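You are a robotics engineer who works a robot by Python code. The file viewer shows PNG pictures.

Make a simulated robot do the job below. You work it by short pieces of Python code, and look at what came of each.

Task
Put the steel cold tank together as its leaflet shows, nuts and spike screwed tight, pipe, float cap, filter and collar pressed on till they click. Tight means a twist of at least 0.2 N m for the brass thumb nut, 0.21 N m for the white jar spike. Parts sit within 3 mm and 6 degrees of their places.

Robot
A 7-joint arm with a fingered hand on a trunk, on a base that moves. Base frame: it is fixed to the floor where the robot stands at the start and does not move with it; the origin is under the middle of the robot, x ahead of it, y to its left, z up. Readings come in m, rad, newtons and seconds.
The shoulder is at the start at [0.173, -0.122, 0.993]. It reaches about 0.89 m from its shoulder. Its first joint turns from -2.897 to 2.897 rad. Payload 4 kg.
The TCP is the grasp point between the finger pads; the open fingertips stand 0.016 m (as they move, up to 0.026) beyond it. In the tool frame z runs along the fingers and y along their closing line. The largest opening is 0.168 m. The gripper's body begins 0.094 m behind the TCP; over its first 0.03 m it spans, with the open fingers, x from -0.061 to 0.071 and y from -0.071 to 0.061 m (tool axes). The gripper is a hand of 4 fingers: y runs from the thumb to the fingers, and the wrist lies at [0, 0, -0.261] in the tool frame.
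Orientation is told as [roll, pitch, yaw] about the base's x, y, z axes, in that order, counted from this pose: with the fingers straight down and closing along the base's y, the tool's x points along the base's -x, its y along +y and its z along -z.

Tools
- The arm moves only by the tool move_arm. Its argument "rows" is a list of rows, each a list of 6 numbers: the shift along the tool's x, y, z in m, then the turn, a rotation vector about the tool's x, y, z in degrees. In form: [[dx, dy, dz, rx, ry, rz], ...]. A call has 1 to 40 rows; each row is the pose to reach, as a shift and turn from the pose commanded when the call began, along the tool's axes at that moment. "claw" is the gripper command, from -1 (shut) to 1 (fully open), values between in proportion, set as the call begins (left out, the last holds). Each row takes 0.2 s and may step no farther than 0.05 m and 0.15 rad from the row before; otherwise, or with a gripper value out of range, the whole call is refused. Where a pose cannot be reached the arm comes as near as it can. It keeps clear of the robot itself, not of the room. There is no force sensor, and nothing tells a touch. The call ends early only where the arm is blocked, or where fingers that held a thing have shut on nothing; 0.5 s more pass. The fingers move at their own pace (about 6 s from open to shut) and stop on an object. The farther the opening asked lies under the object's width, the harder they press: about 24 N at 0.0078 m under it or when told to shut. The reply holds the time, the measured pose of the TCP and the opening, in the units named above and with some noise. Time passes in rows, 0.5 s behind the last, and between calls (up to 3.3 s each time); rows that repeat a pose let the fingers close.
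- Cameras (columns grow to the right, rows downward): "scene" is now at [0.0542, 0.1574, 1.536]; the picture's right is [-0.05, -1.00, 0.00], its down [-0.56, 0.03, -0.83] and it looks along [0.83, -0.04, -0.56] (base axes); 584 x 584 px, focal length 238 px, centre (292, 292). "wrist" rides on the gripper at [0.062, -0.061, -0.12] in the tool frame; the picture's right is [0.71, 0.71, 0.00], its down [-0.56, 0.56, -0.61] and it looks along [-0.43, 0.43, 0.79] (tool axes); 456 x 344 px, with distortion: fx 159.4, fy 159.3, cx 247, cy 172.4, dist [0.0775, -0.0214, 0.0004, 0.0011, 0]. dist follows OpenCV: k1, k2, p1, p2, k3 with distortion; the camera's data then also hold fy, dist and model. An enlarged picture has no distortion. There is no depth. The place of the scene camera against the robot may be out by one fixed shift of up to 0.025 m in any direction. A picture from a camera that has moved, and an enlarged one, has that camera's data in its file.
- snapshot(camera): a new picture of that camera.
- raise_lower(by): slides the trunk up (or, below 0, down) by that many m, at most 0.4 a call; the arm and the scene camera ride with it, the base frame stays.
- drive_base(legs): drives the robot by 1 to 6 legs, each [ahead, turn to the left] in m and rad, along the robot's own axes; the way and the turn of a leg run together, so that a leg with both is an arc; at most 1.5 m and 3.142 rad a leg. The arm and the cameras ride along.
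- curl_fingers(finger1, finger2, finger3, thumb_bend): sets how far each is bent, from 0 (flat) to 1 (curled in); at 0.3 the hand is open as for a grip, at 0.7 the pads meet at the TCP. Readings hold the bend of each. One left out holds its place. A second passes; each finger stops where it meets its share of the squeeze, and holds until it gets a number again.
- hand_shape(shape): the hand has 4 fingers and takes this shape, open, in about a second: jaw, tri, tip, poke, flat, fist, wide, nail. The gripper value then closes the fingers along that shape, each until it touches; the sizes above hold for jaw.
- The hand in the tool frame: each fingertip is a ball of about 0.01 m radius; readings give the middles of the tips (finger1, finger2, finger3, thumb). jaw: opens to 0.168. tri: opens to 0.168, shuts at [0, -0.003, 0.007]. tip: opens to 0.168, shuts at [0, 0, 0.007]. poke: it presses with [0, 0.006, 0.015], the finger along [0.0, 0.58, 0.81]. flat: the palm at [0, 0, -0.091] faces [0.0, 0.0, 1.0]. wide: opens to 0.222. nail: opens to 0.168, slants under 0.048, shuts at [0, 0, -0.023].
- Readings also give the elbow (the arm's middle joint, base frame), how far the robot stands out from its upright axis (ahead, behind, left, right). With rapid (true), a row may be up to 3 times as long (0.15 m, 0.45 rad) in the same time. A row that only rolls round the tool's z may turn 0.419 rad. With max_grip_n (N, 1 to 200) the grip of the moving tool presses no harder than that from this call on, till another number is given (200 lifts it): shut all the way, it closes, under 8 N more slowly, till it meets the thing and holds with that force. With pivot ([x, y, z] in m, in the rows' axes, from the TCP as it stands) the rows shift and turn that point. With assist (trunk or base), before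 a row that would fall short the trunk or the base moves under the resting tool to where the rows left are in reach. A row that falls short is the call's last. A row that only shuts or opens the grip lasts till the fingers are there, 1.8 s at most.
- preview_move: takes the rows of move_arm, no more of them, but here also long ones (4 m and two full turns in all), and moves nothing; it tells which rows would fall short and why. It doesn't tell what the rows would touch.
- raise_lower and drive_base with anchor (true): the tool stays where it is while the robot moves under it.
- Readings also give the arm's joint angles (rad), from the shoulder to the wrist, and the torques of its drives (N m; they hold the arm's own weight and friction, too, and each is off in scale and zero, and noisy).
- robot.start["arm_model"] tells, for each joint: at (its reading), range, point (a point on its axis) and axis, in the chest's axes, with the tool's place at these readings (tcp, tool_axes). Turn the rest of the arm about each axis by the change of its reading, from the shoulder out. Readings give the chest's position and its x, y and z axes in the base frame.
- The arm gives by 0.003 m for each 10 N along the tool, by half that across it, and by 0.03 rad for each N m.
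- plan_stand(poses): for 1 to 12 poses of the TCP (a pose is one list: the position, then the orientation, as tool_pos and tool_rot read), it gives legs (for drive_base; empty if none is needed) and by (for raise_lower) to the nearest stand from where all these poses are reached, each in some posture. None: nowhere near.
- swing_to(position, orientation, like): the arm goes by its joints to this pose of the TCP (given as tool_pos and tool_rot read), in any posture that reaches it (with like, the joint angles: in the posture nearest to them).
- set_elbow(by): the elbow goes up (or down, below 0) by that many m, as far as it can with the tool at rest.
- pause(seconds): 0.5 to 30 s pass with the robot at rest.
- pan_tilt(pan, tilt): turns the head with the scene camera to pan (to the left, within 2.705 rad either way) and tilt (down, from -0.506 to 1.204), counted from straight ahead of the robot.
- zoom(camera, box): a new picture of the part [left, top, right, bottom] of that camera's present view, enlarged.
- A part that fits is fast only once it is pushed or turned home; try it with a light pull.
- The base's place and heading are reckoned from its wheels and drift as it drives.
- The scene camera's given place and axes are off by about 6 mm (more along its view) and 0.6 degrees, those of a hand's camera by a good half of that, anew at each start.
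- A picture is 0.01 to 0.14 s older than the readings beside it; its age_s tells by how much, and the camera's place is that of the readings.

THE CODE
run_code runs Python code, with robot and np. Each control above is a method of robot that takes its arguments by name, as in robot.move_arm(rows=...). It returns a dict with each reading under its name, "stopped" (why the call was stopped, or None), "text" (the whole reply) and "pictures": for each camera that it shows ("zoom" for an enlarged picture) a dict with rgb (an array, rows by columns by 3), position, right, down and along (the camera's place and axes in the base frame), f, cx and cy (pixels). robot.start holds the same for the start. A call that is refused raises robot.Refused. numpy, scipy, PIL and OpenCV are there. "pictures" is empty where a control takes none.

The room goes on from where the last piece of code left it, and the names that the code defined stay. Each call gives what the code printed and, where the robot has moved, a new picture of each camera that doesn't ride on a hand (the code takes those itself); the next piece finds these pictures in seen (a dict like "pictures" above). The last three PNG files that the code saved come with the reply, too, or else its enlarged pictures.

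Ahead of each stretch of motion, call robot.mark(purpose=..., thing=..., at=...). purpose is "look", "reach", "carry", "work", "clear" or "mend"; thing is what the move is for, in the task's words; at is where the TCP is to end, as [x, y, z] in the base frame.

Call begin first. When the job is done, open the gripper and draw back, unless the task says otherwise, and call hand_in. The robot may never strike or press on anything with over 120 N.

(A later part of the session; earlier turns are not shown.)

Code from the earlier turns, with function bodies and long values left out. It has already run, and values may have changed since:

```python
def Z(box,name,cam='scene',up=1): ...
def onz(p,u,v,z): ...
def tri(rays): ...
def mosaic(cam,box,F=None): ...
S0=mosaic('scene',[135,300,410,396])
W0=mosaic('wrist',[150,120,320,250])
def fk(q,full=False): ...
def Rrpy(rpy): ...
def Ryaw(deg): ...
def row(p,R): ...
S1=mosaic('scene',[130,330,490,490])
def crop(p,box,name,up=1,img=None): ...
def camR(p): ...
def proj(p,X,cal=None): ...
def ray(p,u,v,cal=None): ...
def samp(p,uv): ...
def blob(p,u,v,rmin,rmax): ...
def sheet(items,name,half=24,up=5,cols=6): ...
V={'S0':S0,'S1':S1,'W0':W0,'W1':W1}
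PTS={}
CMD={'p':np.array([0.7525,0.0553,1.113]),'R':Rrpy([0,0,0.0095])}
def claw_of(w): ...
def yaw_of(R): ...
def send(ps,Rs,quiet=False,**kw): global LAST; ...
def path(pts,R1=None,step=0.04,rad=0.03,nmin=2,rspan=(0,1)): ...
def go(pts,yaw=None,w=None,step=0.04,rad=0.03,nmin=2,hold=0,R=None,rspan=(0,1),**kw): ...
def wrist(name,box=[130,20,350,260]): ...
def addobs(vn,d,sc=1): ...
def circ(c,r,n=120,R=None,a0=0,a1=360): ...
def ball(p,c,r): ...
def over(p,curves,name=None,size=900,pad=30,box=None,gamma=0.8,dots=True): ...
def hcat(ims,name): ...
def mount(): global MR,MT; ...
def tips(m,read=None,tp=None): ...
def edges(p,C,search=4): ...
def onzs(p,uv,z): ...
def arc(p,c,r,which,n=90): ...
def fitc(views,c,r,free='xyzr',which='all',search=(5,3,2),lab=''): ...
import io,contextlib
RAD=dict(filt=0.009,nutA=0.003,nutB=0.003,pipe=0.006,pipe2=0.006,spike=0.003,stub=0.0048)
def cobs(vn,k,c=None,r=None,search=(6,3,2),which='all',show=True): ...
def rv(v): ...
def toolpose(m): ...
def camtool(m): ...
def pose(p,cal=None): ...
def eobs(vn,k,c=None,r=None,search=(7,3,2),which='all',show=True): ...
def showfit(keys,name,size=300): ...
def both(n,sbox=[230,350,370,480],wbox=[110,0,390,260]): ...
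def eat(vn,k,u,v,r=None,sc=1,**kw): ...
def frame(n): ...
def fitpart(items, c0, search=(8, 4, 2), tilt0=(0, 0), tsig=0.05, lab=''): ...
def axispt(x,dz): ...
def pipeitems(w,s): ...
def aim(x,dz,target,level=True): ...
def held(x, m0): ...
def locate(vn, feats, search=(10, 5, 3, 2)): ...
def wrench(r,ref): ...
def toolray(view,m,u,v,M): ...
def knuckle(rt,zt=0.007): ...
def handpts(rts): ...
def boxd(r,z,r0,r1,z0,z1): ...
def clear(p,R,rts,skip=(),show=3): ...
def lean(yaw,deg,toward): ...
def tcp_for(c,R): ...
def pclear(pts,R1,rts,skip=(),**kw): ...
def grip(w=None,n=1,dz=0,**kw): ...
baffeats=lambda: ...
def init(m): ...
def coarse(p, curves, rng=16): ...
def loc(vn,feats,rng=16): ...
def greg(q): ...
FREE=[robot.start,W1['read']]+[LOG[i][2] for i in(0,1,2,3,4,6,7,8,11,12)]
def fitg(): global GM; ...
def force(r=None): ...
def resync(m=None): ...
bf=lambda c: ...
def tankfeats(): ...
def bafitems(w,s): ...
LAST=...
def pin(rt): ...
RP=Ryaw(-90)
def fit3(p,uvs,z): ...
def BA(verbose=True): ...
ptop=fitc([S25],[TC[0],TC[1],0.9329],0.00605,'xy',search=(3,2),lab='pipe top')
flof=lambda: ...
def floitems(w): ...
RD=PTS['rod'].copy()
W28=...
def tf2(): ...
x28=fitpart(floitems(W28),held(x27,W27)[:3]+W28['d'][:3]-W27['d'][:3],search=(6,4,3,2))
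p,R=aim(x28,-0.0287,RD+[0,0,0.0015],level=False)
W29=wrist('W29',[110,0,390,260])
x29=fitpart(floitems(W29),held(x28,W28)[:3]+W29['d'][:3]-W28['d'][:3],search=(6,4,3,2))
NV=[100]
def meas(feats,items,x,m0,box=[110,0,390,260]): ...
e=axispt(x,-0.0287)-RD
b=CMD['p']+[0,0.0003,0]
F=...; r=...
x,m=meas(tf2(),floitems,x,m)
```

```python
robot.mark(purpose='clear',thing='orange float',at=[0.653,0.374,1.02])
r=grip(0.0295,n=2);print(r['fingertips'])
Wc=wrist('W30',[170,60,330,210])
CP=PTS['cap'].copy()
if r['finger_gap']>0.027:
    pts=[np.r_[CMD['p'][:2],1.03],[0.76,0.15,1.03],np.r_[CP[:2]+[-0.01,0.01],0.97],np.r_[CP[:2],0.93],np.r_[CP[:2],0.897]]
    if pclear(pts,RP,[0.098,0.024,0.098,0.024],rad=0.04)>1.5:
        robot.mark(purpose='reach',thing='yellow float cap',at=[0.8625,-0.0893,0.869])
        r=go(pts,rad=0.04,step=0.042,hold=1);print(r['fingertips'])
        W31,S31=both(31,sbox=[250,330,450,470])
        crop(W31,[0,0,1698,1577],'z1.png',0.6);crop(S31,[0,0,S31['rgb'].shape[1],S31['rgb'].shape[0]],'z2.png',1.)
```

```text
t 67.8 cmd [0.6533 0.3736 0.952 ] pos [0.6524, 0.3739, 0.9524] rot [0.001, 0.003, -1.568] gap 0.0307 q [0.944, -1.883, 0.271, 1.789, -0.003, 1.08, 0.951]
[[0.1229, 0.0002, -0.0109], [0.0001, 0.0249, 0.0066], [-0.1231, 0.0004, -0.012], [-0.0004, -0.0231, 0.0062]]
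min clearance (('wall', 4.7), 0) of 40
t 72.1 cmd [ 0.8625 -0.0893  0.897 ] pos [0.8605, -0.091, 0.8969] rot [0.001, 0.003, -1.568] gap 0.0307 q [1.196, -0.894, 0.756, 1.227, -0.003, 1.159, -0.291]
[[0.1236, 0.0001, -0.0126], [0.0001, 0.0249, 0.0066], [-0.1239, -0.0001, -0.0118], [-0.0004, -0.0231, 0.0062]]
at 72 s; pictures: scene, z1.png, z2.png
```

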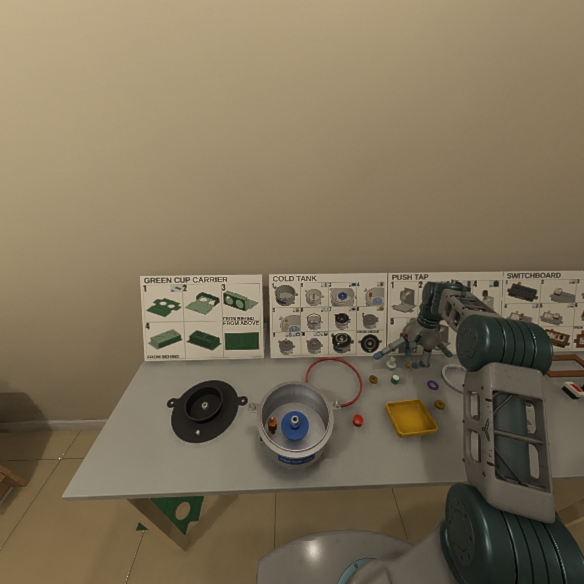

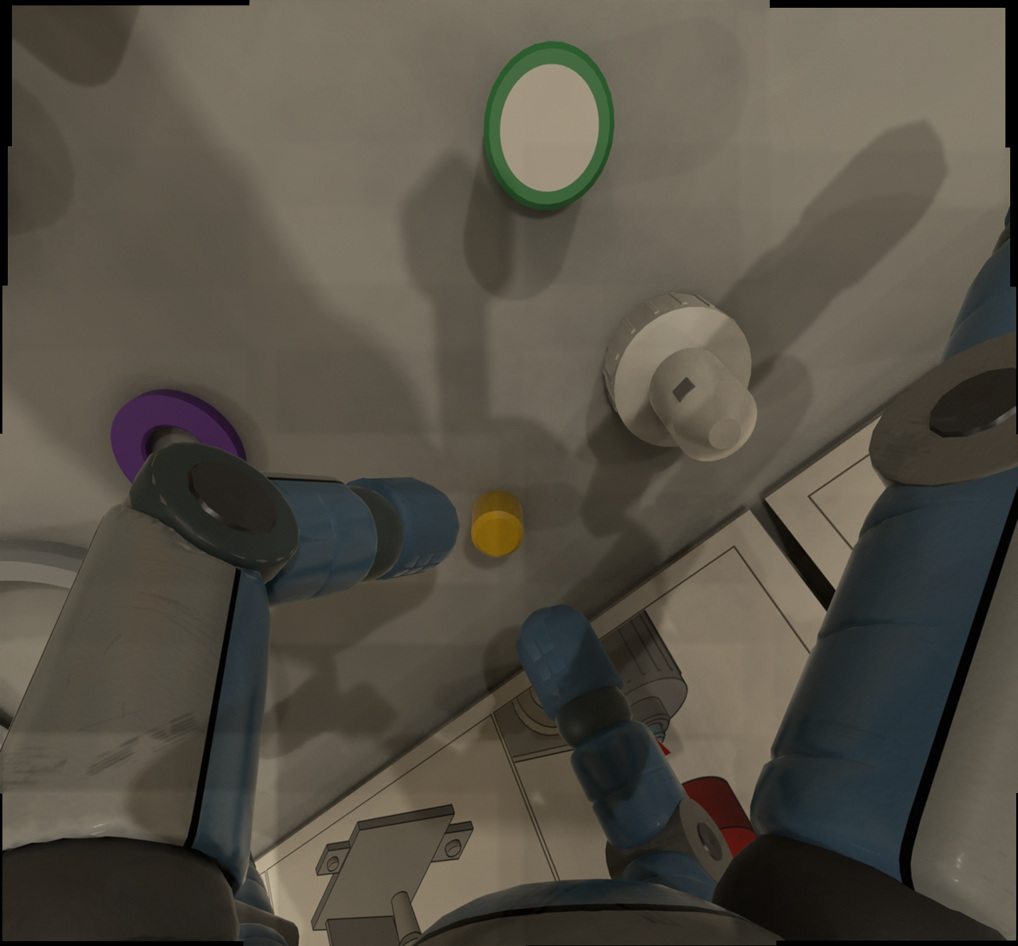

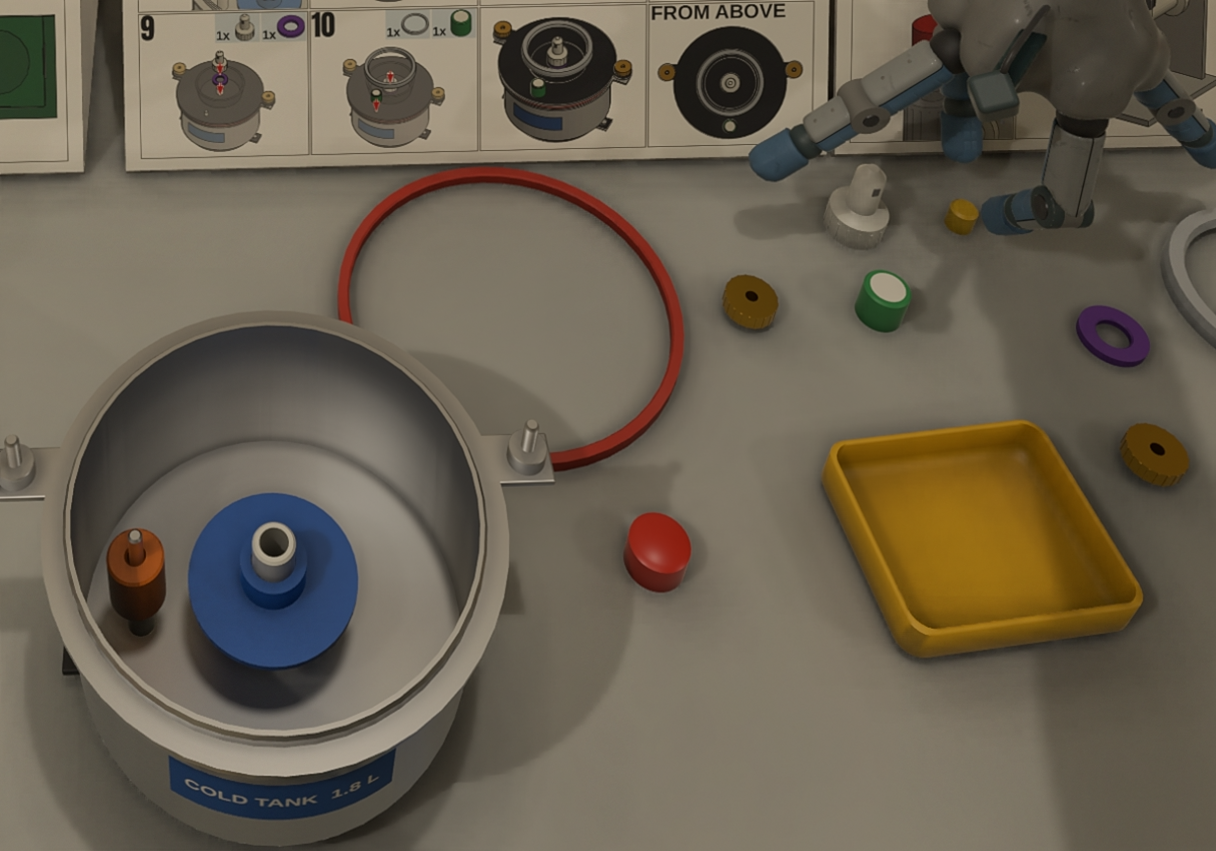

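```python
FREE.append(LAST)
fitc([S31],np.r_[RD[:2],0.923],0.01188,'z',which='far',search=(4,3,2),lab='float on rod')
sf=lambda:[(PTS['filt'],RAD['filt'],'all'),(PTS['spike'],RAD['spike'],'all')]
loc('W31',sf(),rng=20)
cp=fitc([W31,S31,S0,S1,W0],CP-[0,0,0.0008],0.0075,which='far',search=(4,3,2),lab='cap')
cb=fitc([W31,S0,W0],np.r_[cp[:2],0.852],cp[3],'z',which='near',search=(3,2),lab='cap bottom')
print(toolpose(W31)[0])
hcat([over(v,[circ(cp[:3],cp[3],60),circ(cb[:3],cb[3],60),circ(cp[:3]+[0,0,0.001],cp[3]-0.001,60)],None,450,pad=10) for v in(W31,S31)],'z1.png')
```

```text
float on rod [653.1  374.26 924.79  11.88] mad 0.23 [82]
W31 d [-0.93 -2.36 -0.68 -0.17  0.    0.43] [(60, 0.05), (53, 0.04)]
cap [862.42 -89.59 864.88   6.92] mad 0.14 [76, 90, 90, 90, 90]
cap bottom [862.42 -89.59 850.94   6.92] mad 0.15 [0, 90, 90]
[ 0.86155884 -0.09160948  0.89631686]
at 72 s; pictures: z1.png
```

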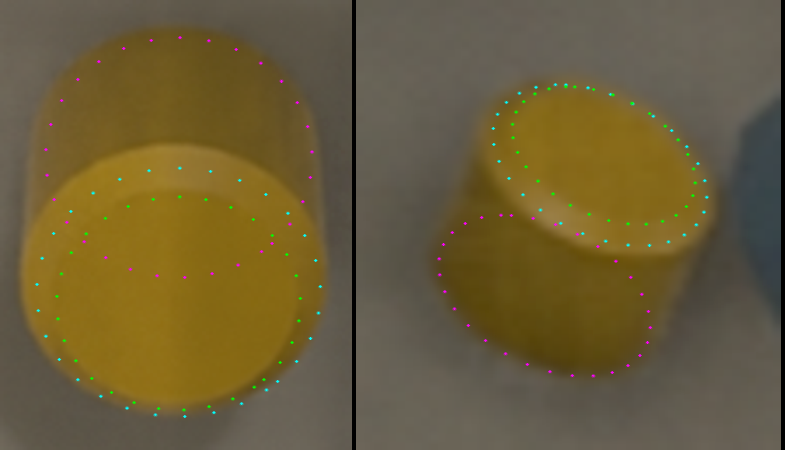

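```python
c0=cp[:3]+[-0.0003,0,-0.0012]
c0=onzs(W31,proj(W31,c0)+coarse(W31,[circ(c0,0.0075,40,None,20,250)],6),c0[2])[0]
cp=fitc([W31,S31,S1,W0],c0,0.0075,which=[(20,250),'near','near','near'],search=(2,2,2),lab='cap')
cb=fitc([W31],np.r_[cp[:2],0.8515],cp[3],'z',which='near',search=(4,2),lab='cap bottom')
ct=fitc([W31],cp[:3]+[0,0,0.001],0.0065,'zr',which=(30,240),search=(2,2),lab='cap top')
hcat([over(v,[circ(cp[:3],cp[3],60),circ(cb[:3],cb[3],60),circ(ct[:3],ct[3],60)],None,450,pad=10) for v in(W31,S31)],'z1.png')
fitg()
if np.linalg.norm(cp[:2]-CP[:2])<0.0015:
    g=np.r_[cp[:2]+[0.0,0.0015],0.8695]
    r=go(g,step=0.009,w=0.024,hold=1);force();print(r['fingertips'])
    W32=wrist('W32',[110,0,390,260]);loc('W32',sf(),rng=20);print(toolpose(W32)[0],cp)
    over(W32,[circ(cp[:3],cp[3],60),circ(cb[:3],cb[3],60)]+[ball(W32,t,0.009) for t in tips(W32)[1::2]],'z2.png',600,pad=20)
```

```text
cap [862.52 -89.61 864.38   7.54] mad 0.01 [43, 90, 90, 90]
cap bottom [862.52 -89.61 850.79   7.54] mad 0.19 [90]
cap top [862.52 -89.61 865.57   6.26] mad 0.05 [66]
[ 2.24  1.33  1.05  0.17  0.13  0.19 -0.28 -0.04 -0.05  0.  ] [0.22 0.25 0.19 0.21 0.06 0.08 0.02]
t 73.6 cmd [ 0.8625 -0.0881  0.8695] pos [0.8612, -0.0877, 0.8711] rot [0.001, 0.003, -1.568] gap 0.0233 q [1.197, -0.901, 0.794, 1.255, -0.003, 1.093, -0.286]
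  dtq [-0.39  0.3   0.6  -0.03 -0.06 -0.05 -0.  ]  force on hand [-0.9  0.2  1.1] moment [-0.13 -0.16 -0.  ] pos-cmd [-1.3  0.4  1.6] tq [-0.22, 0.43, -15.15, -6.63, -0.11, -0.1, 0.0]
[[0.1245, -0.0005, -0.013], [0.0, 0.0216, 0.0064], [-0.1231, 0.0005, -0.0132], [0.0001, -0.0206, 0.0068]]
W32 d [-0.61 -1.64  0.71 -0.07  0.04  0.24] [(60, 0.05), (54, 0.02)]
[ 0.86191111 -0.0897444   0.87020836] [ 0.86252484 -0.08960645  0.86437986  0.00754365]
at 74 s; pictures: scene, z1.png, z2.png
```

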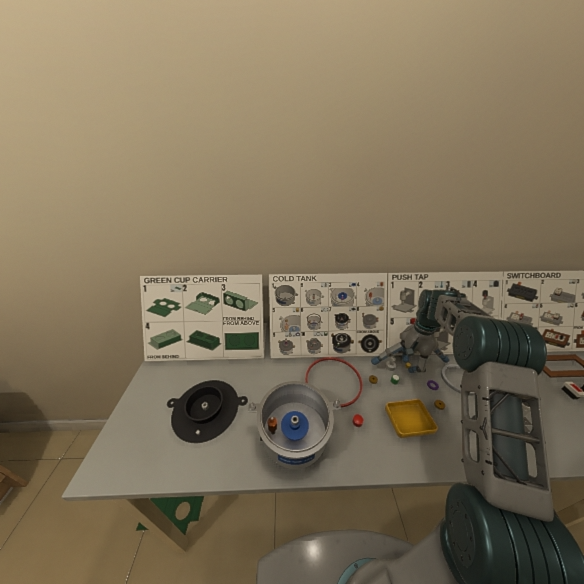

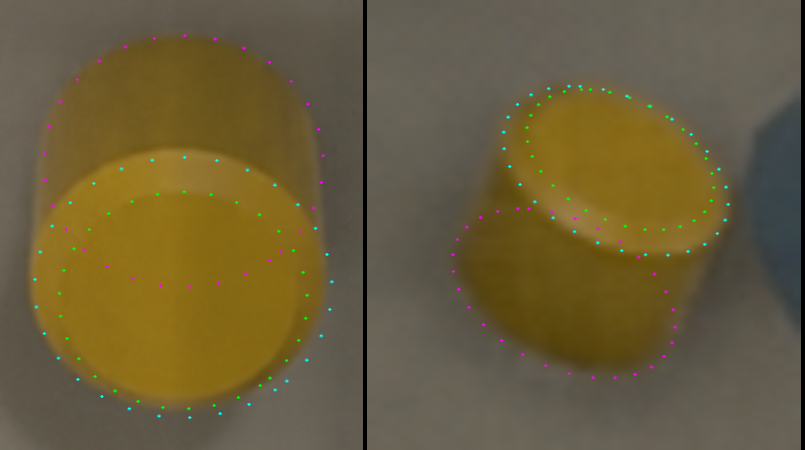

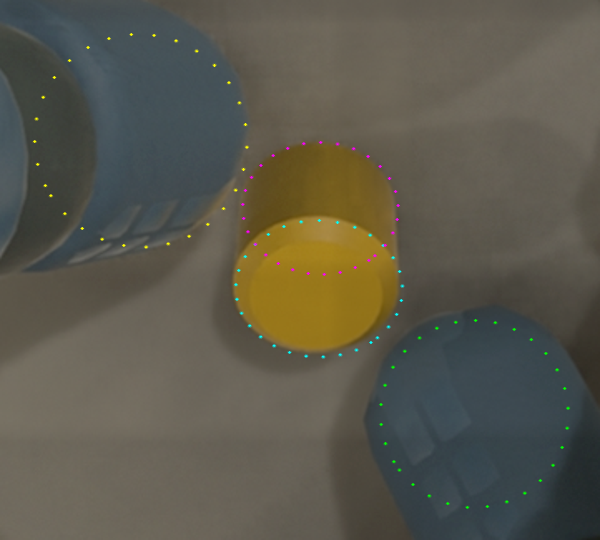

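```python
c0=np.r_[cp[:2],0.8642];c0=onzs(W32,proj(W32,c0)+coarse(W32,[circ(c0,0.0075,40,None,20,250)],6),c0[2])[0]
cp=fitc([W32],c0,0.0075,'xyr',which=(10,260),search=(2,2,2),lab='cap')
cb=fitc([W32],np.r_[cp[:2],0.8518],cp[3],'z',which='near',search=(4,2),lab='cap bottom')
ct=fitc([W32],cp[:3]+[0,0,0.0014],0.006,'zr',which='all',search=(2,2),lab='cap top')
def capitems(w): return [(w,0,cp[3],(20,140)),(w,ct[2]-cp[2],ct[3],(-140,150)),(w,cb[2]-cp[2],cp[3],(60,120))]
g=CMD['p']+np.r_[(cp[:2]-toolpose(W32)[0][:2])*0.6,-0.0015]
r=go(g);force()
r=grip(None,n=2);force();print(r['fingertips'])
W33=wrist('W33',[110,0,390,260]);loc('W33',sf(),rng=20);print(toolpose(W33)[0])
x33=fitpart(capitems(W33),cp[:3],search=(8,5,3,2))
```

```text
cap [862.09 -89.58 864.2    7.5 ] mad 0.00 [90]
cap bottom [862.09 -89.58 851.39   7.5 ] mad 0.00 [86]
cap top [862.09 -89.58 865.81   6.  ] mad 0.04 [81]
t 74.5 cmd [ 0.8626 -0.088   0.868 ] pos [0.8607, -0.0886, 0.8676] rot [0.002, 0.003, -1.568] gap 0.0233 q [1.199, -0.902, 0.796, 1.26, -0.003, 1.087, -0.286]
  dtq [-0.5   0.38  0.43 -0.17 -0.12  0.16 -0.05]  force on hand [-0.7  0.1  0.2] moment [-0.19 -0.26 -0.05] pos-cmd [-1.9 -0.6 -0.4] tq [-0.33, 0.51, -15.31, -6.75, -0.17, 0.11, -0.05]
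t 76.0 cmd [ 0.8626 -0.088   0.868 ] pos [0.8608, -0.0885, 0.8675] rot [0.0, 0.002, -1.568] gap 0.0121 q [1.199, -0.902, 0.796, 1.26, -0.003, 1.087, -0.286]
  dtq [-0.08  0.07  0.27 -0.08 -0.04  0.04  0.01]  force on hand [-0.2  0.   0.3] moment [-0.09 -0.07  0.01] pos-cmd [-1.8 -0.5 -0.5] tq [0.09, 0.2, -15.47, -6.66, -0.09, -0.01, 0.01]
[[0.1079, 0.0004, -0.001], [0.0, 0.0133, 0.006], [-0.1081, -0.0001, -0.0011], [-0.0001, -0.0132, 0.0045]]
W33 d [-1.07 -1.26  0.3  -0.12  0.04  0.35] [(60, 0.04), (47, 0.02)]
[ 0.86156154 -0.08926791  0.86829934]
 pos [860.44 -89.22 865.99] tilt deg [0.47 0.11] [(48, 0.01), (44, 0.03), (60, 0.0)]
at 76 s; pictures: scene, fit.png
```

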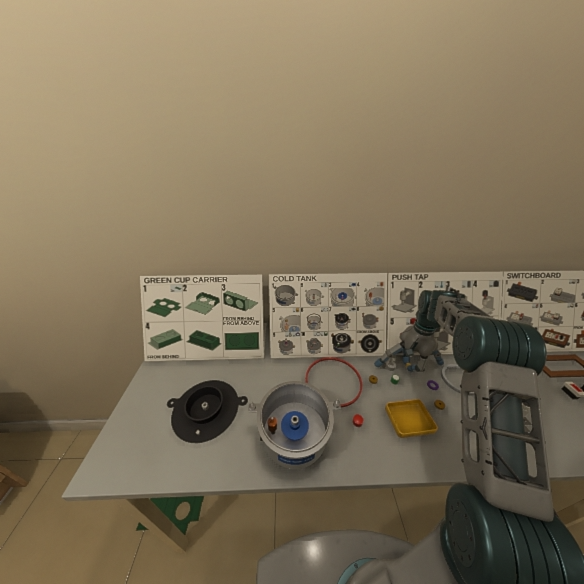

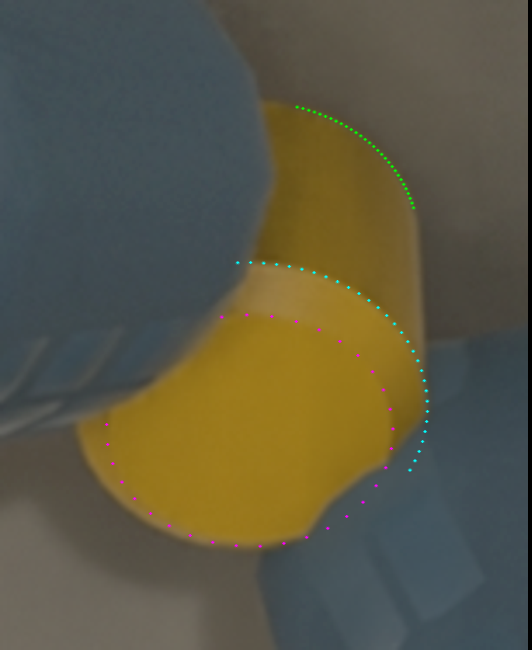

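```python
CB=cb[2]-cp[2]
off=toolpose(W33)[0]-axispt(x33,CB)
tgt=RD+[0,0,0.016]+off-[0.0007,-0.0002,0]
pts=[CMD['p']+[-0.003,0.003,0.09],[0.76,0.15,1.03],np.r_[tgt[:2],1.03],tgt]
if pclear(pts,RP,[0.098,0.015,0.098,0.015],rad=0.05)>4:
    robot.mark(purpose='carry',thing='yellow float cap',at=[0.653,0.374,0.948])
    r=go(pts,rad=0.05,step=0.036,hold=1);print(r['fingertips'])
    W34=wrist('W34',[110,0,390,260]);loc('W34',tf2()+[(RD,RAD['rod'],'all')])
    x34=fitpart(capitems(W34),held(x33,W33)[:3]+W34['d'][:3]-W33['d'][:3],search=(8,5,3,2))
    print('err',(axispt(x34,CB)-RD)*1000)
    over(W34,[circ(RD,0.002,30),circ(PTS['studL'],0.002,30),circ(PTS['shL'],0.0078,50),circ(PTS['rim'],RAD['rim'],200,None,60,130)],'z1.png',1000,pad=120)
```

```text
min clearance (('wall', 12.6), 39) of 40
t 80.4 cmd [0.6536 0.3744 0.9726] pos [0.6523, 0.3748, 0.9702] rot [-0.001, 0.002, -1.568] gap 0.0121 q [0.925, -1.869, 0.239, 1.765, -0.003, 1.138, 0.956]
[[0.097, -0.0001, 0.0048], [0.0, 0.0133, 0.006], [-0.0968, -0.0002, 0.0048], [0.0002, -0.014, 0.0051]]
W34 d [ 0.12 -0.48 -0.59  2.91  2.75  3.63] [(55, 0.05), (60, 0.09), (60, 0.03), (60, 0.07), (52, 0.18), (47, 0.19)]
 pos [652.76 373.77 969.17] tilt deg [ 0.73 -0.14] [(49, 0.01), (43, 0.03), (59, 0.0)]
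err [-0.50765138 -0.46549857 14.87453517]
at 80 s; pictures: scene, fit.png, z1.png
```

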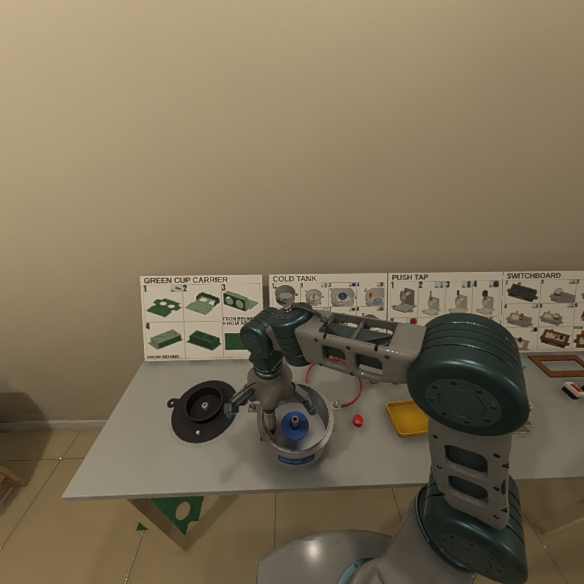

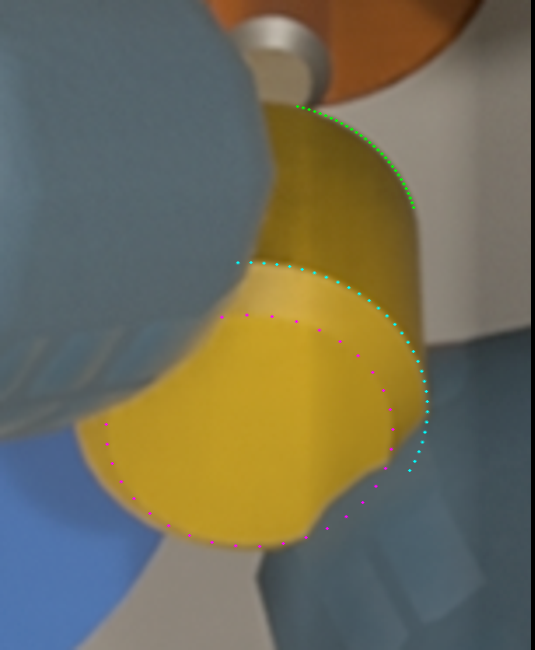

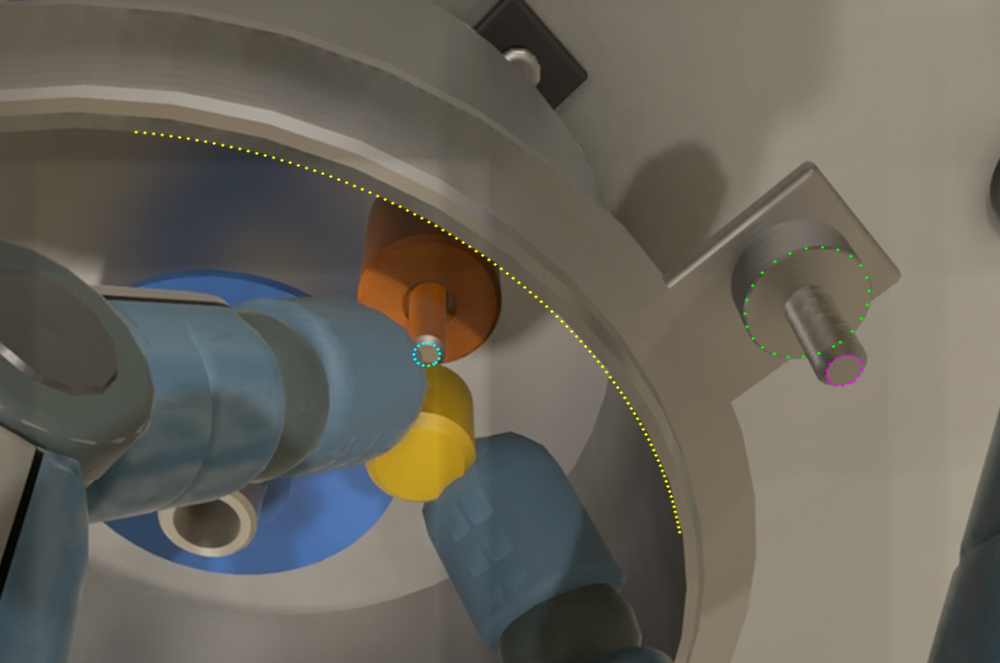

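```python
def tf3(): return tf2()[:3]+[(PTS['shL'],0.0078,(30,200)),(ptop[:3],0.00605,(-120,20))]
r=go(CMD['p']+[0.0002,0.0003,-0.0135],step=0.006);x,m=meas(tf3(),capitems,x34,W34);e=axispt(x,CB)-RD;print('err',e*1000)
if np.linalg.norm(e[:2])<0.0008:
    robot.mark(purpose='work',thing='yellow float cap',at=[0.653,0.374,0.946])
    b=CMD['p']-e*[.4,.4,1]
    r=send([b-[0,0,z] for z in(0.0005,0.002,0.0035)],[RP]*3);F=force()
    x,m=meas(tf3(),capitems,x,m);print('err',(axispt(x,CB)-RD)*1000)
```

```text
t 81.5 cmd [0.6538 0.3747 0.9591] pos [0.6524, 0.3751, 0.9588] rot [0.0, 0.002, -1.568] gap 0.012 q [0.927, -1.871, 0.258, 1.785, -0.003, 1.096, 0.955]
W103 d [ 1.08 -0.59 -0.36  1.18  1.95  0.1 ] [(56, 0.07), (59, 0.09), (60, 0.06), (39, 0.12), (60, 0.0)]
 pos [653.92 373.93 955.83] tilt deg [ 0.56 -0.1 ] [(50, 0.01), (44, 0.03), (60, 0.01)]
err [ 0.69516056 -0.31498812  1.53607353]
t 82.5 cmd [0.6536 0.3749 0.9541] pos [0.6515, 0.3746, 0.9521] rot [-0.001, 0.002, -1.568] gap 0.0121 q [0.929, -1.873, 0.265, 1.794, -0.005, 1.082, 0.955]
  dtq [ 0.3   0.03 -0.15  0.11  0.21 -0.03  0.05]  force on hand [-0.2  0.5 -0. ] moment [-0.02  0.16  0.05] pos-cmd [-2.1 -0.3 -2. ] tq [0.47, 0.16, -10.94, -6.47, 0.16, -0.08, 0.05]
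W104 d [ 0.82 -0.5  -0.57  0.45  3.    0.49] [(56, 0.07), (59, 0.02), (60, 0.06), (40, 0.06), (60, 0.01)]
 pos [653.26 374.21 950.7 ] tilt deg [ 0.65 -1.64] [(49, 0.0), (45, 0.04), (60, 0.01)]
err [ 0.01834015  0.31349186 -3.58469533]
at 83 s; pictures: scene, fit.png
```

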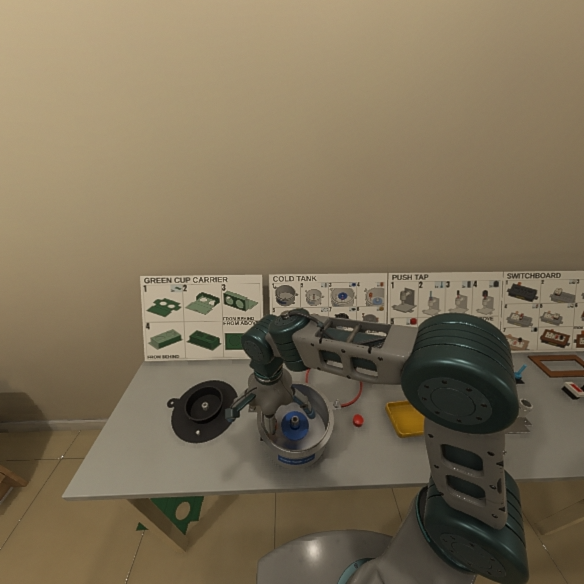

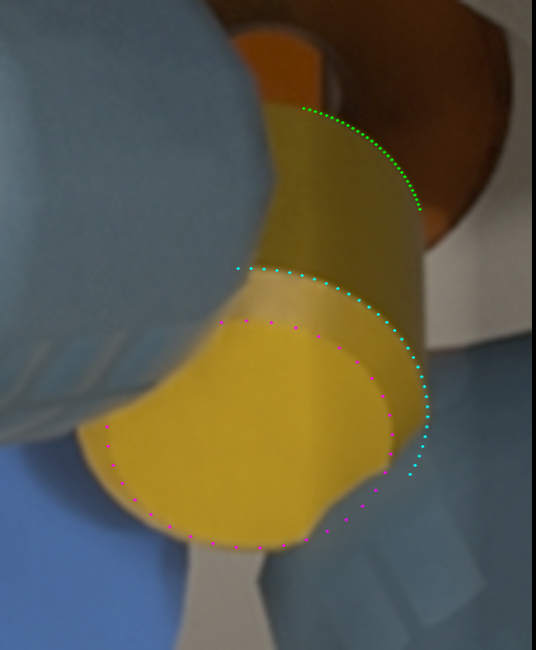

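```python
b=CMD['p'].copy()
r=send([b-[0,0,z] for z in(0.002,0.004,0.006,0.008,0.0095)],[RP]*5);F=force();print(r['fingertips'])
x,m=meas(tf3(),capitems,x,m);print('err',(axispt(x,CB)-RD)*1000,clear(toolpose(m)[0],RP,[0.097,0.014,0.097,0.014],skip=('rod',)))
```

```text
t 83.8 cmd [0.6536 0.3749 0.9446] pos [0.6523, 0.3762, 0.948] rot [0.0, 0.004, -1.568] gap 0.0121 q [0.93, -1.874, 0.272, 1.806, -0.003, 1.059, 0.955]
  dtq [ 0.49  0.4   3.52  3.23 -0.   -0.   -0.01]  force on hand [ 0.1  1.4 10.4] moment [-0.36 -0.   -0.01] pos-cmd [-1.3  1.3  3.4] tq [0.66, 0.53, -7.31, -3.31, -0.05, -0.06, -0.01]
[[0.097, -0.0001, 0.0048], [0.0, 0.0133, 0.006], [-0.0968, -0.0002, 0.0048], [0.0002, -0.014, 0.0051]]
W105 d [ 0.5  -0.4   3.7   3.25  0.39 -0.17] [(57, 0.06), (58, 0.1), (54, 0.06), (41, 0.05), (60, 0.01)]
 pos [652.86 374.38 946.34] tilt deg [-0.07 -0.17] [(50, 0.01), (45, 0.03), (58, 0.01)]
err [-0.22456998  0.15848059 -7.95844348] {'wall': 5.3, 'flange': 7.4, 'lugL': 14.1}
at 84 s; pictures: scene, fit.png
```

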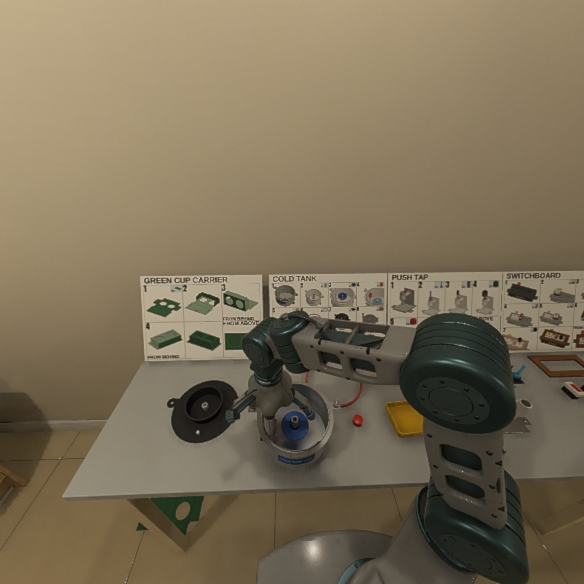

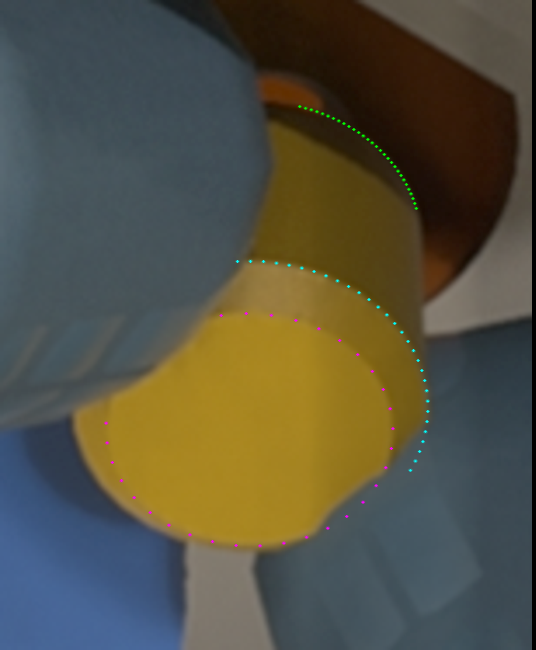

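```python
b=CMD['p'].copy()
r=send([b-[0,0,z] for z in(0.0018,0.0033)],[RP]*2);F=force();print(r['fingertips'])
x,m=meas(tf3(),capitems,x+[0,0,0.0003,0,0],m);e1=(axispt(x,CB)-RD)*1000;print('err',e1)
zn=toolpose(m)[0][2]
if F[2]>15:
    robot.mark(purpose='work',thing='yellow float cap (light pull)',at=[0.653,0.374,float(zn+0.003)])
    r=go(np.r_[b[:2],zn+0.0032],step=0.005,nmin=3);F=force()
    x,m=meas(tf3(),capitems,x-[0,0,0.0008,0,0],m);print('err',(axispt(x,CB)-RD)*1000)
```

```text
t 84.3 cmd [0.6536 0.3749 0.9413] pos [0.6522, 0.3753, 0.9467] rot [0.002, 0.006, -1.571] gap 0.0127 q [0.93, -1.874, 0.276, 1.806, -0.005, 1.056, 0.956]
  dtq [-0.56 -0.04  5.94  4.63 -0.19 -0.38 -0.03]  force on hand [ 0.1 -0.9 17.4] moment [-0.19  0.07 -0.03] pos-cmd [-1.4  0.4  5.4] tq [-0.39, 0.09, -4.92, -1.9, -0.24, -0.44, -0.03]
[[0.097, -0.0001, 0.0048], [0.0001, 0.0131, 0.0041], [-0.0968, -0.0002, 0.0048], [0.0002, -0.014, 0.0051]]
W106 d [ 0.73 -0.19  6.17  4.63  0.25 -0.22] [(57, 0.06), (50, 0.1), (52, 0.06), (43, 0.07), (60, 0.0)]
 pos [652.71 374.54 946.6 ] tilt deg [-0.09 -0.03] [(52, 0.01), (50, 0.04), (60, 0.01)]
err [-0.37372829  0.28747943 -7.69701342]
t 85.4 cmd [0.6536 0.3749 0.9506] pos [0.6533, 0.3747, 0.9494] rot [-0.001, 0.002, -1.567] gap 0.0126 q [0.925, -1.869, 0.271, 1.803, -0.005, 1.068, 0.956]
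  dtq [-0.1   0.11 -0.4  -0.38 -0.    0.    0.01]  force on hand [-0.2 -0.2 -1.2] moment [ 0.04 -0.06  0.01] pos-cmd [-0.3 -0.2 -1.2] tq [0.07, 0.24, -11.22, -6.92, -0.05, -0.05, 0.01]
W107 d [ 0.97 -0.27 -1.29  0.82  3.59  0.16] [(55, 0.07), (54, 0.05), (55, 0.06), (39, 0.1), (60, 0.0)]
 pos [653.4  373.94 946.1 ] tilt deg [-6.57  4.1 ] [(53, 0.04), (42, 0.06), (53, 0.07)]
err [ 1.7563428  -1.23479203 -8.07663769]
at 85 s; pictures: scene, fit.png
```

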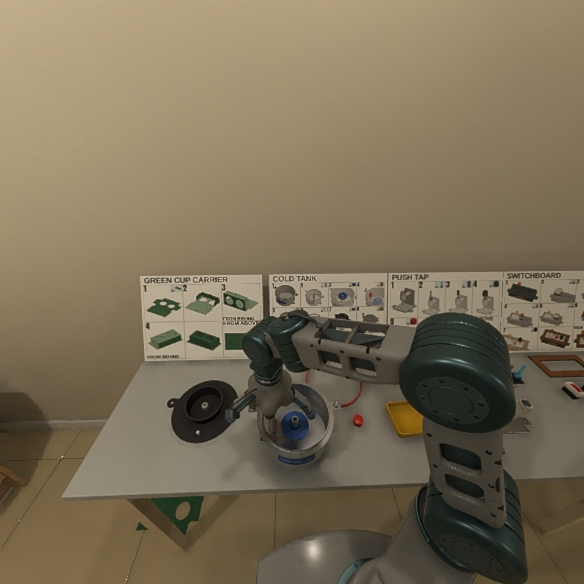

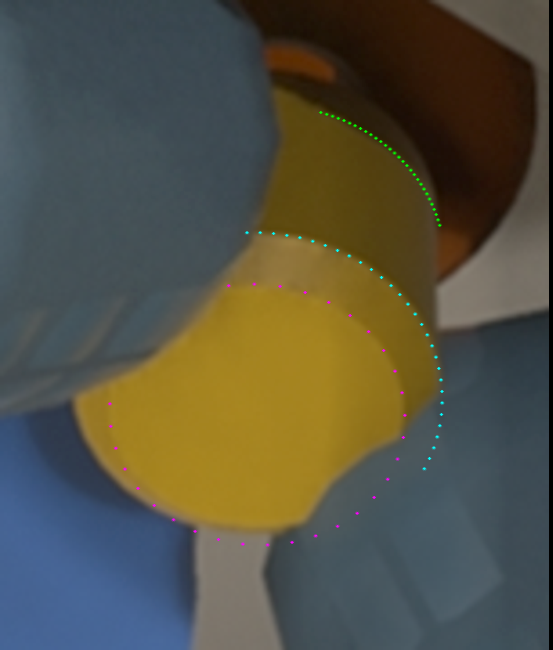

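```python
cs=np.array([0.6528,0.3744,0.9464])
fitpart(capitems(m),cs,search=(4,3,2))
r=go(CMD['p']+[0,0,0.0015]);F=force();print(r['fingertips'])
W35=wrist('W35',[110,0,390,260]);loc('W35',tf3());x=fitpart(capitems(W35),cs,search=(4,3,2));print(toolpose(W35)[0])
```

```text
pos [652.62 374.58 946.82] tilt deg [-0.47 -0.11] [(51, 0.01), (44, 0.04), (60, 0.0)]
t 86.1 cmd [0.6536 0.3749 0.9521] pos [0.6514, 0.3743, 0.9515] rot [0.0, 0.003, -1.57] gap 0.012 q [0.923, -1.869, 0.265, 1.801, -0.005, 1.073, 0.956]
  dtq [-0.51  0.16  0.09 -0.15  0.04  0.04 -0.01]  force on hand [-0.4 -0.7 -0.2] moment [ 0.25 -0.06 -0.01] pos-cmd [-2.2 -0.6 -0.6] tq [-0.34, 0.29, -10.69, -6.72, -0.01, -0.02, -0.01]
[[0.097, -0.0001, 0.0048], [-0.0005, 0.0136, 0.0063], [-0.0968, -0.0002, 0.0048], [0.0005, -0.0139, 0.0064]]
W35 d [ 0.81 -0.63 -0.23  1.56  2.16 -0.07] [(56, 0.06), (57, 0.09), (59, 0.06), (42, 0.1), (60, 0.01)]
 pos [649.14 377.7  953.22] tilt deg [-3.29 -0.44] [(29, 0.1), (20, 0.15), (39, 0.09)]
[0.65435894 0.37423014 0.95190713]
at 86 s; pictures: scene, fit.png
```

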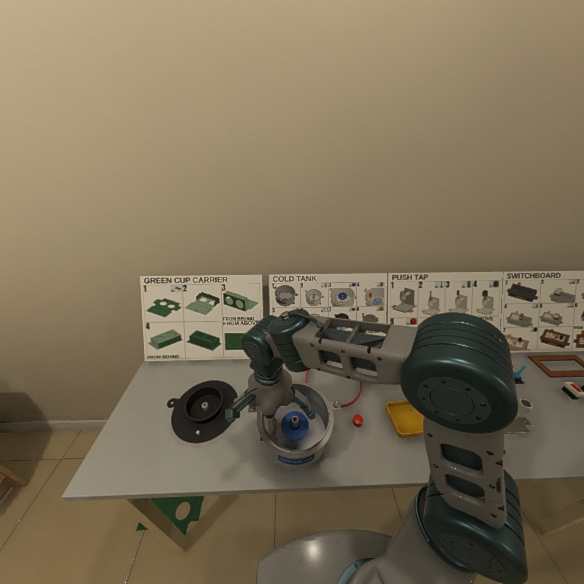

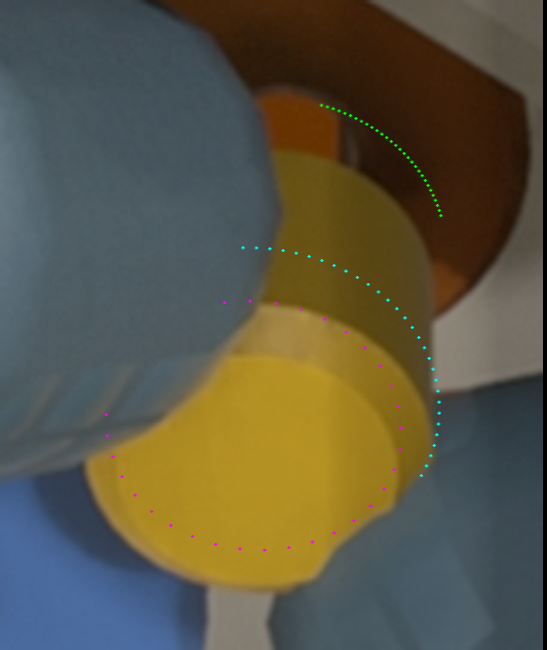

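```python
x=fitpart(capitems(W35),cs+[0.0005,-0.0002,0.003],search=(6,4,3,2));m=W35
robot.mark(purpose='mend',thing='yellow float cap',at=[0.653,0.374,0.946])
e=axispt(x,CB)-RD
r=go(CMD['p']+[-0.0002,0.0001,0.003-e[2]],step=0.004);x,m=meas(tf3(),capitems,x,m);e=axispt(x,CB)-RD;print('err',e*1000)
if np.linalg.norm(e[:2])<0.001:
    robot.mark(purpose='work',thing='yellow float cap',at=[0.653,0.374,0.946])
    b=CMD['p']-e*[.4,.4,1]
    r=send([b-[0,0,z] for z in(0.0,0.002,0.004)],[RP]*3);F=force()
    if F[2]<4:
        r=go(np.r_[b[:2],0.938],step=0.004);F=force();print(r['fingertips'])
        m=wrist('W36',[110,0,390,260]);loc('W36',tf3());print(toolpose(m)[0])
        c0=onzs(m,proj(m,cs)+coarse(m,[circ(cs,0.0075,40,None,20,140),circ(cs+[0,0,0.0016],0.006,40,None,20,150)],20),cs[2])[0]
        o,_=pose(m);c0=tri([(o,(c0-o)/np.linalg.norm(c0-o)),(cs,np.array([0,0,1.]))])[0]
        x=fitpart(capitems(m),c0,search=(4,3,2));print('err',(axispt(x,CB)-RD)*1000)
```

```text
pos [652.13 374.57 950.41] tilt deg [-1.31 -0.37] [(48, 0.01), (45, 0.04), (60, 0.01)]
t 86.9 cmd [0.6534 0.375  0.959 ] pos [0.6516, 0.3744, 0.9597] rot [0.0, 0.003, -1.57] gap 0.012 q [0.92, -1.864, 0.251, 1.794, -0.003, 1.094, 0.956]
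W108 d [ 1.09 -1.01 -0.09  1.93  1.93  0.1 ] [(56, 0.05), (58, 0.09), (60, 0.05), (40, 0.11), (60, 0.0)]
 pos [652.61 373.9  956.56] tilt deg [-0.96 -0.27] [(48, 0.01), (46, 0.05), (60, 0.0)]
err [-0.27255795 -0.30845407  2.26752408]
t 87.8 cmd [0.6535 0.3751 0.9527] pos [0.6523, 0.3751, 0.9528] rot [-0.002, 0.002, -1.567] gap 0.012 q [0.92, -1.866, 0.262, 1.803, -0.003, 1.075, 0.956]
  dtq [ 0.4  -0.13  0.33  0.17 -0.01 -0.08 -0.  ]  force on hand [0.  0.3 1. ] moment [-0.15  0.02 -0.  ] pos-cmd [-1.2  0.   0.1] tq [0.57, 0.0, -10.41, -6.4, -0.06, -0.13, 0.0]
t 89.3 cmd [0.6535 0.3751 0.938 ] pos [0.6527, 0.3746, 0.9459] rot [0.001, 0.004, -1.567] gap 0.0134 q [0.922, -1.866, 0.274, 1.817, -0.005, 1.045, 0.956]
  dtq [-0.28  0.    6.6   4.91 -0.14 -0.43  0.02]  force on hand [-0.1 -0.9 19.1] moment [-0.25  0.04  0.02] pos-cmd [-0.8 -0.5  7.9] tq [-0.11, 0.13, -4.22, -1.6, -0.19, -0.49, 0.02]
[[0.097, -0.0001, 0.0048], [-0.0005, 0.0136, 0.0063], [-0.0968, -0.0002, 0.0048], [0.0002, -0.0141, 0.0054]]
W36 d [ 0.79 -0.28  7.16  4.54 -0.37 -0.09] [(57, 0.04), (58, 0.1), (47, 0.06), (46, 0.06), (60, 0.01)]
[0.65425232 0.37480267 0.9451626 ]
 pos [652.77 374.54 946.54] tilt deg [-0.09  0.02] [(58, 0.01), (54, 0.03), (60, 0.02)]
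err [-0.30888331  0.26819488 -7.75449338]
at 89 s; pictures: scene, fit.png
```

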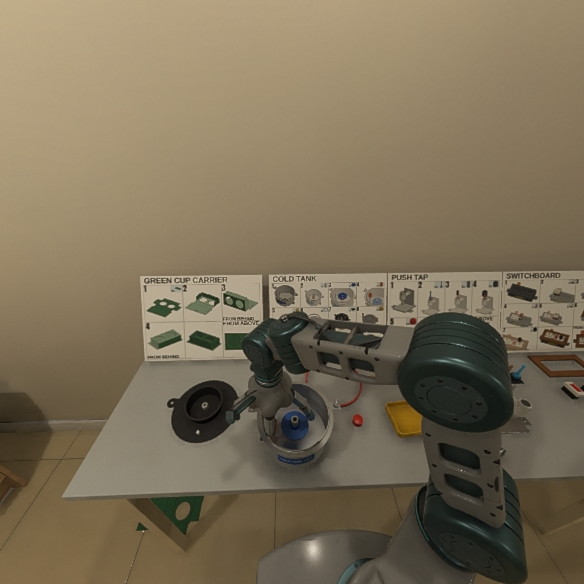

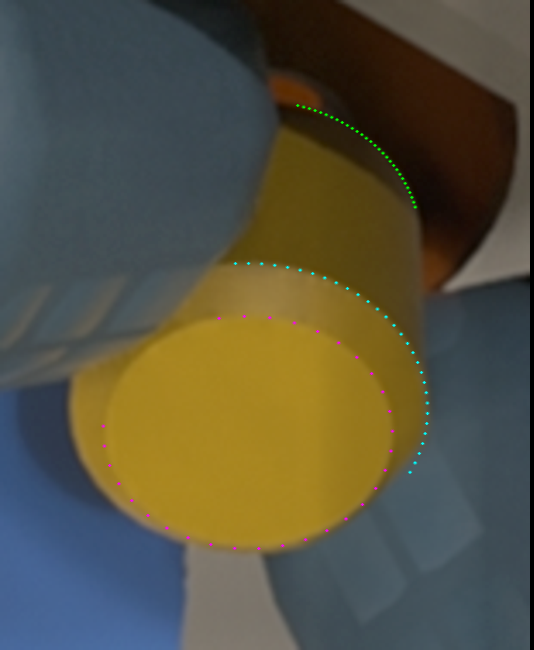

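```python
def capfit(m,cs=cs):
    t=toolpose(m)[0];g=np.r_[cs[:2],max(cs[2],t[2]-0.0025)]
    c0=onzs(m,proj(m,g)+coarse(m,[circ(g,0.0075,40,None,20,140),circ(g+[0,0,0.0016],0.006,40,None,20,150)],24),g[2])[0]
    o,_=pose(m);c0=tri([(o,(c0-o)/np.linalg.norm(c0-o)),(g,np.array([0,0,1.]))])[0]
    with contextlib.redirect_stdout(io.StringIO()): return fitpart(capitems(m),c0,search=(4,3,2))
for vn in['W34','W103','W104','W105','W106','W107','W35','W108','W36']:
    m_=V[vn];x_=capfit(m_);uv=proj(m_,x_[:3]);o,d=ray(m_,*uv);q,e=tri([(o,d),(RD,np.array([0,0,1.]))])
    print(vn,'cmd z %.4f'%m_['cmd'][0][2],'tool z %.4f'%toolpose(m_)[0][2],'pix',uv.round(1),'z if on rod %.5f'%q[2],'miss %.2f'%(2000*e[0]),'tilt',np.degrees(x_[3:]).round(2),m_['read']['joint torques'][2:4])
```

```text
W34 cmd z 0.9726 tool z 0.9720 pix [811.5 993.7] z if on rod 0.96935 miss 0.59 tilt [ 0.64 -0.13] [-10.48, -6.46]
W103 cmd z 0.9591 tool z 0.9587 pix [811.4 993.5] z if on rod 0.95695 miss 0.38 tilt [ 0.6  -0.11] [-10.69, -6.47]
W104 cmd z 0.9541 tool z 0.9535 pix [811.2 993.2] z if on rod 0.95091 miss 0.08 tilt [ 0.63 -1.64] [-10.94, -6.47]
W105 cmd z 0.9446 tool z 0.9483 pix [811.  996.1] z if on rod 0.94599 miss 0.09 tilt [-0.09 -0.17] [-7.31, -3.31]
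W106 cmd z 0.9413 tool z 0.9474 pix [808.7 999.1] z if on rod 0.94594 miss 0.10 tilt [-0.12 -0.05] [-4.92, -1.9]
W107 cmd z 0.9506 tool z 0.9493 pix [807.9 990.7] z if on rod 0.94604 miss 0.15 tilt [-0.47 -0.1 ] [-11.22, -6.92]
W35 cmd z 0.9521 tool z 0.9519 pix [808.  991.8] z if on rod 0.94911 miss 0.48 tilt [-1.22 -0.48] [-10.69, -6.72]
W108 cmd z 0.9590 tool z 0.9589 pix [808.1 991.7] z if on rod 0.95647 miss 0.60 tilt [-0.97 -0.27] [-10.48, -6.89]
W36 cmd z 0.9380 tool z 0.9452 pix [ 808.3 1009. ] z if on rod 0.94596 miss 0.06 tilt [-0.09  0.02] [-4.22, -1.6]
at 89 s; pictures: fit.png
```

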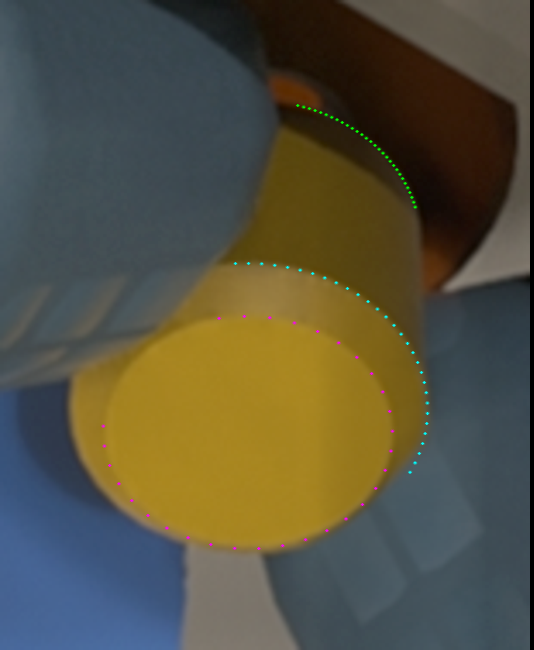

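```python
def capstate(vn):
    m_=wrist(vn,[110,0,390,260]);loc(vn,tf3());x_=capfit(m_);uv=proj(m_,x_[:3]);o,d=ray(m_,*uv);q,e=tri([(o,d),(RD,np.array([0,0,1.]))])
    print(vn,'cmd z %.4f'%m_['cmd'][0][2],'tool z %.4f'%toolpose(m_)[0][2],'pix',uv.round(1),'z if on rod %.5f'%q[2],'miss %.2f'%(2000*e[0]),'tilt',np.degrees(x_[3:]).round(2));return m_
robot.mark(purpose='work',thing='yellow float cap (light pull)',at=[0.653,0.374,0.948])
b=CMD['p'].copy()
r=send([np.r_[b[:2],z] for z in(0.942,0.945,0.9468,0.9478)],[RP]*4);force()
m=capstate('W37')
```

```text
t 90.4 cmd [0.6535 0.3751 0.9478] pos [0.6528, 0.3748, 0.9483] rot [0.0, 0.002, -1.57] gap 0.0133 q [0.916, -1.864, 0.267, 1.815, -0.003, 1.058, 0.958]
  dtq [-0.49  0.21  0.49  0.33  0.02 -0.02 -0.03]  force on hand [-0.4 -0.5  1.3] moment [ 0.16 -0.04 -0.03] pos-cmd [-0.7 -0.3  0.5] tq [-0.32, 0.34, -10.27, -6.19, -0.03, -0.07, -0.03]
W37 d [ 0.38 -0.69 -0.2   1.73  1.72 -0.13] [(57, 0.06), (54, 0.06), (54, 0.06), (39, 0.08), (60, 0.01)]
W37 cmd z 0.9478 tool z 0.9476 pix [812.4 999.4] z if on rod 0.94601 miss 0.07 tilt [-0.01 -0.25]
at 90 s; pictures: scene, fit.png
```

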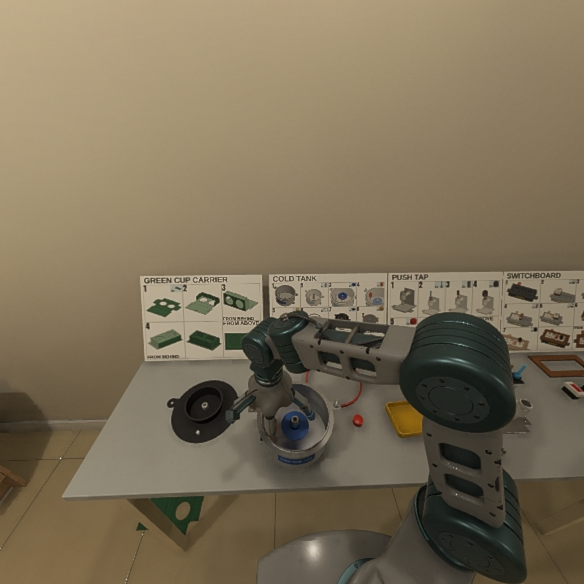

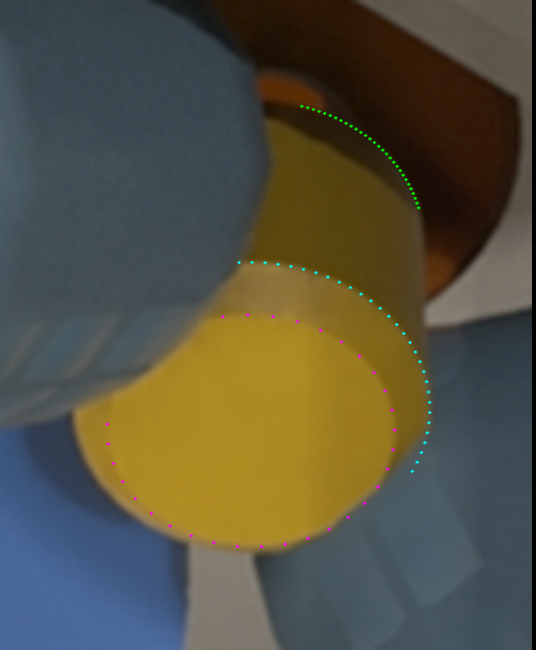

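```python
r=go(CMD['p']+[0,0,0.0012]);force()
m=capstate('W38')
```

```text
t 91.0 cmd [0.6535 0.3751 0.949 ] pos [0.6528, 0.3749, 0.9487] rot [-0.001, 0.002, -1.57] gap 0.0133 q [0.915, -1.864, 0.265, 1.815, -0.003, 1.061, 0.958]
  dtq [ 0.24 -0.24 -0.72 -0.58 -0.19 -0.2  -0.04]  force on hand [ 0.2 -0.1 -1.5] moment [-0.26 -0.02 -0.04] pos-cmd [-0.7 -0.2 -0.3] tq [0.41, -0.11, -11.46, -7.11, -0.24, -0.25, -0.04]
W38 d [ 0.35 -0.46 -0.95  0.41  2.83  0.02] [(57, 0.05), (55, 0.08), (54, 0.06), (40, 0.08), (60, 0.01)]
W38 cmd z 0.9490 tool z 0.9481 pix [811.7 998.6] z if on rod 0.94602 miss 0.06 tilt [-0.06 -0.19]
at 91 s; pictures: scene, fit.png
```

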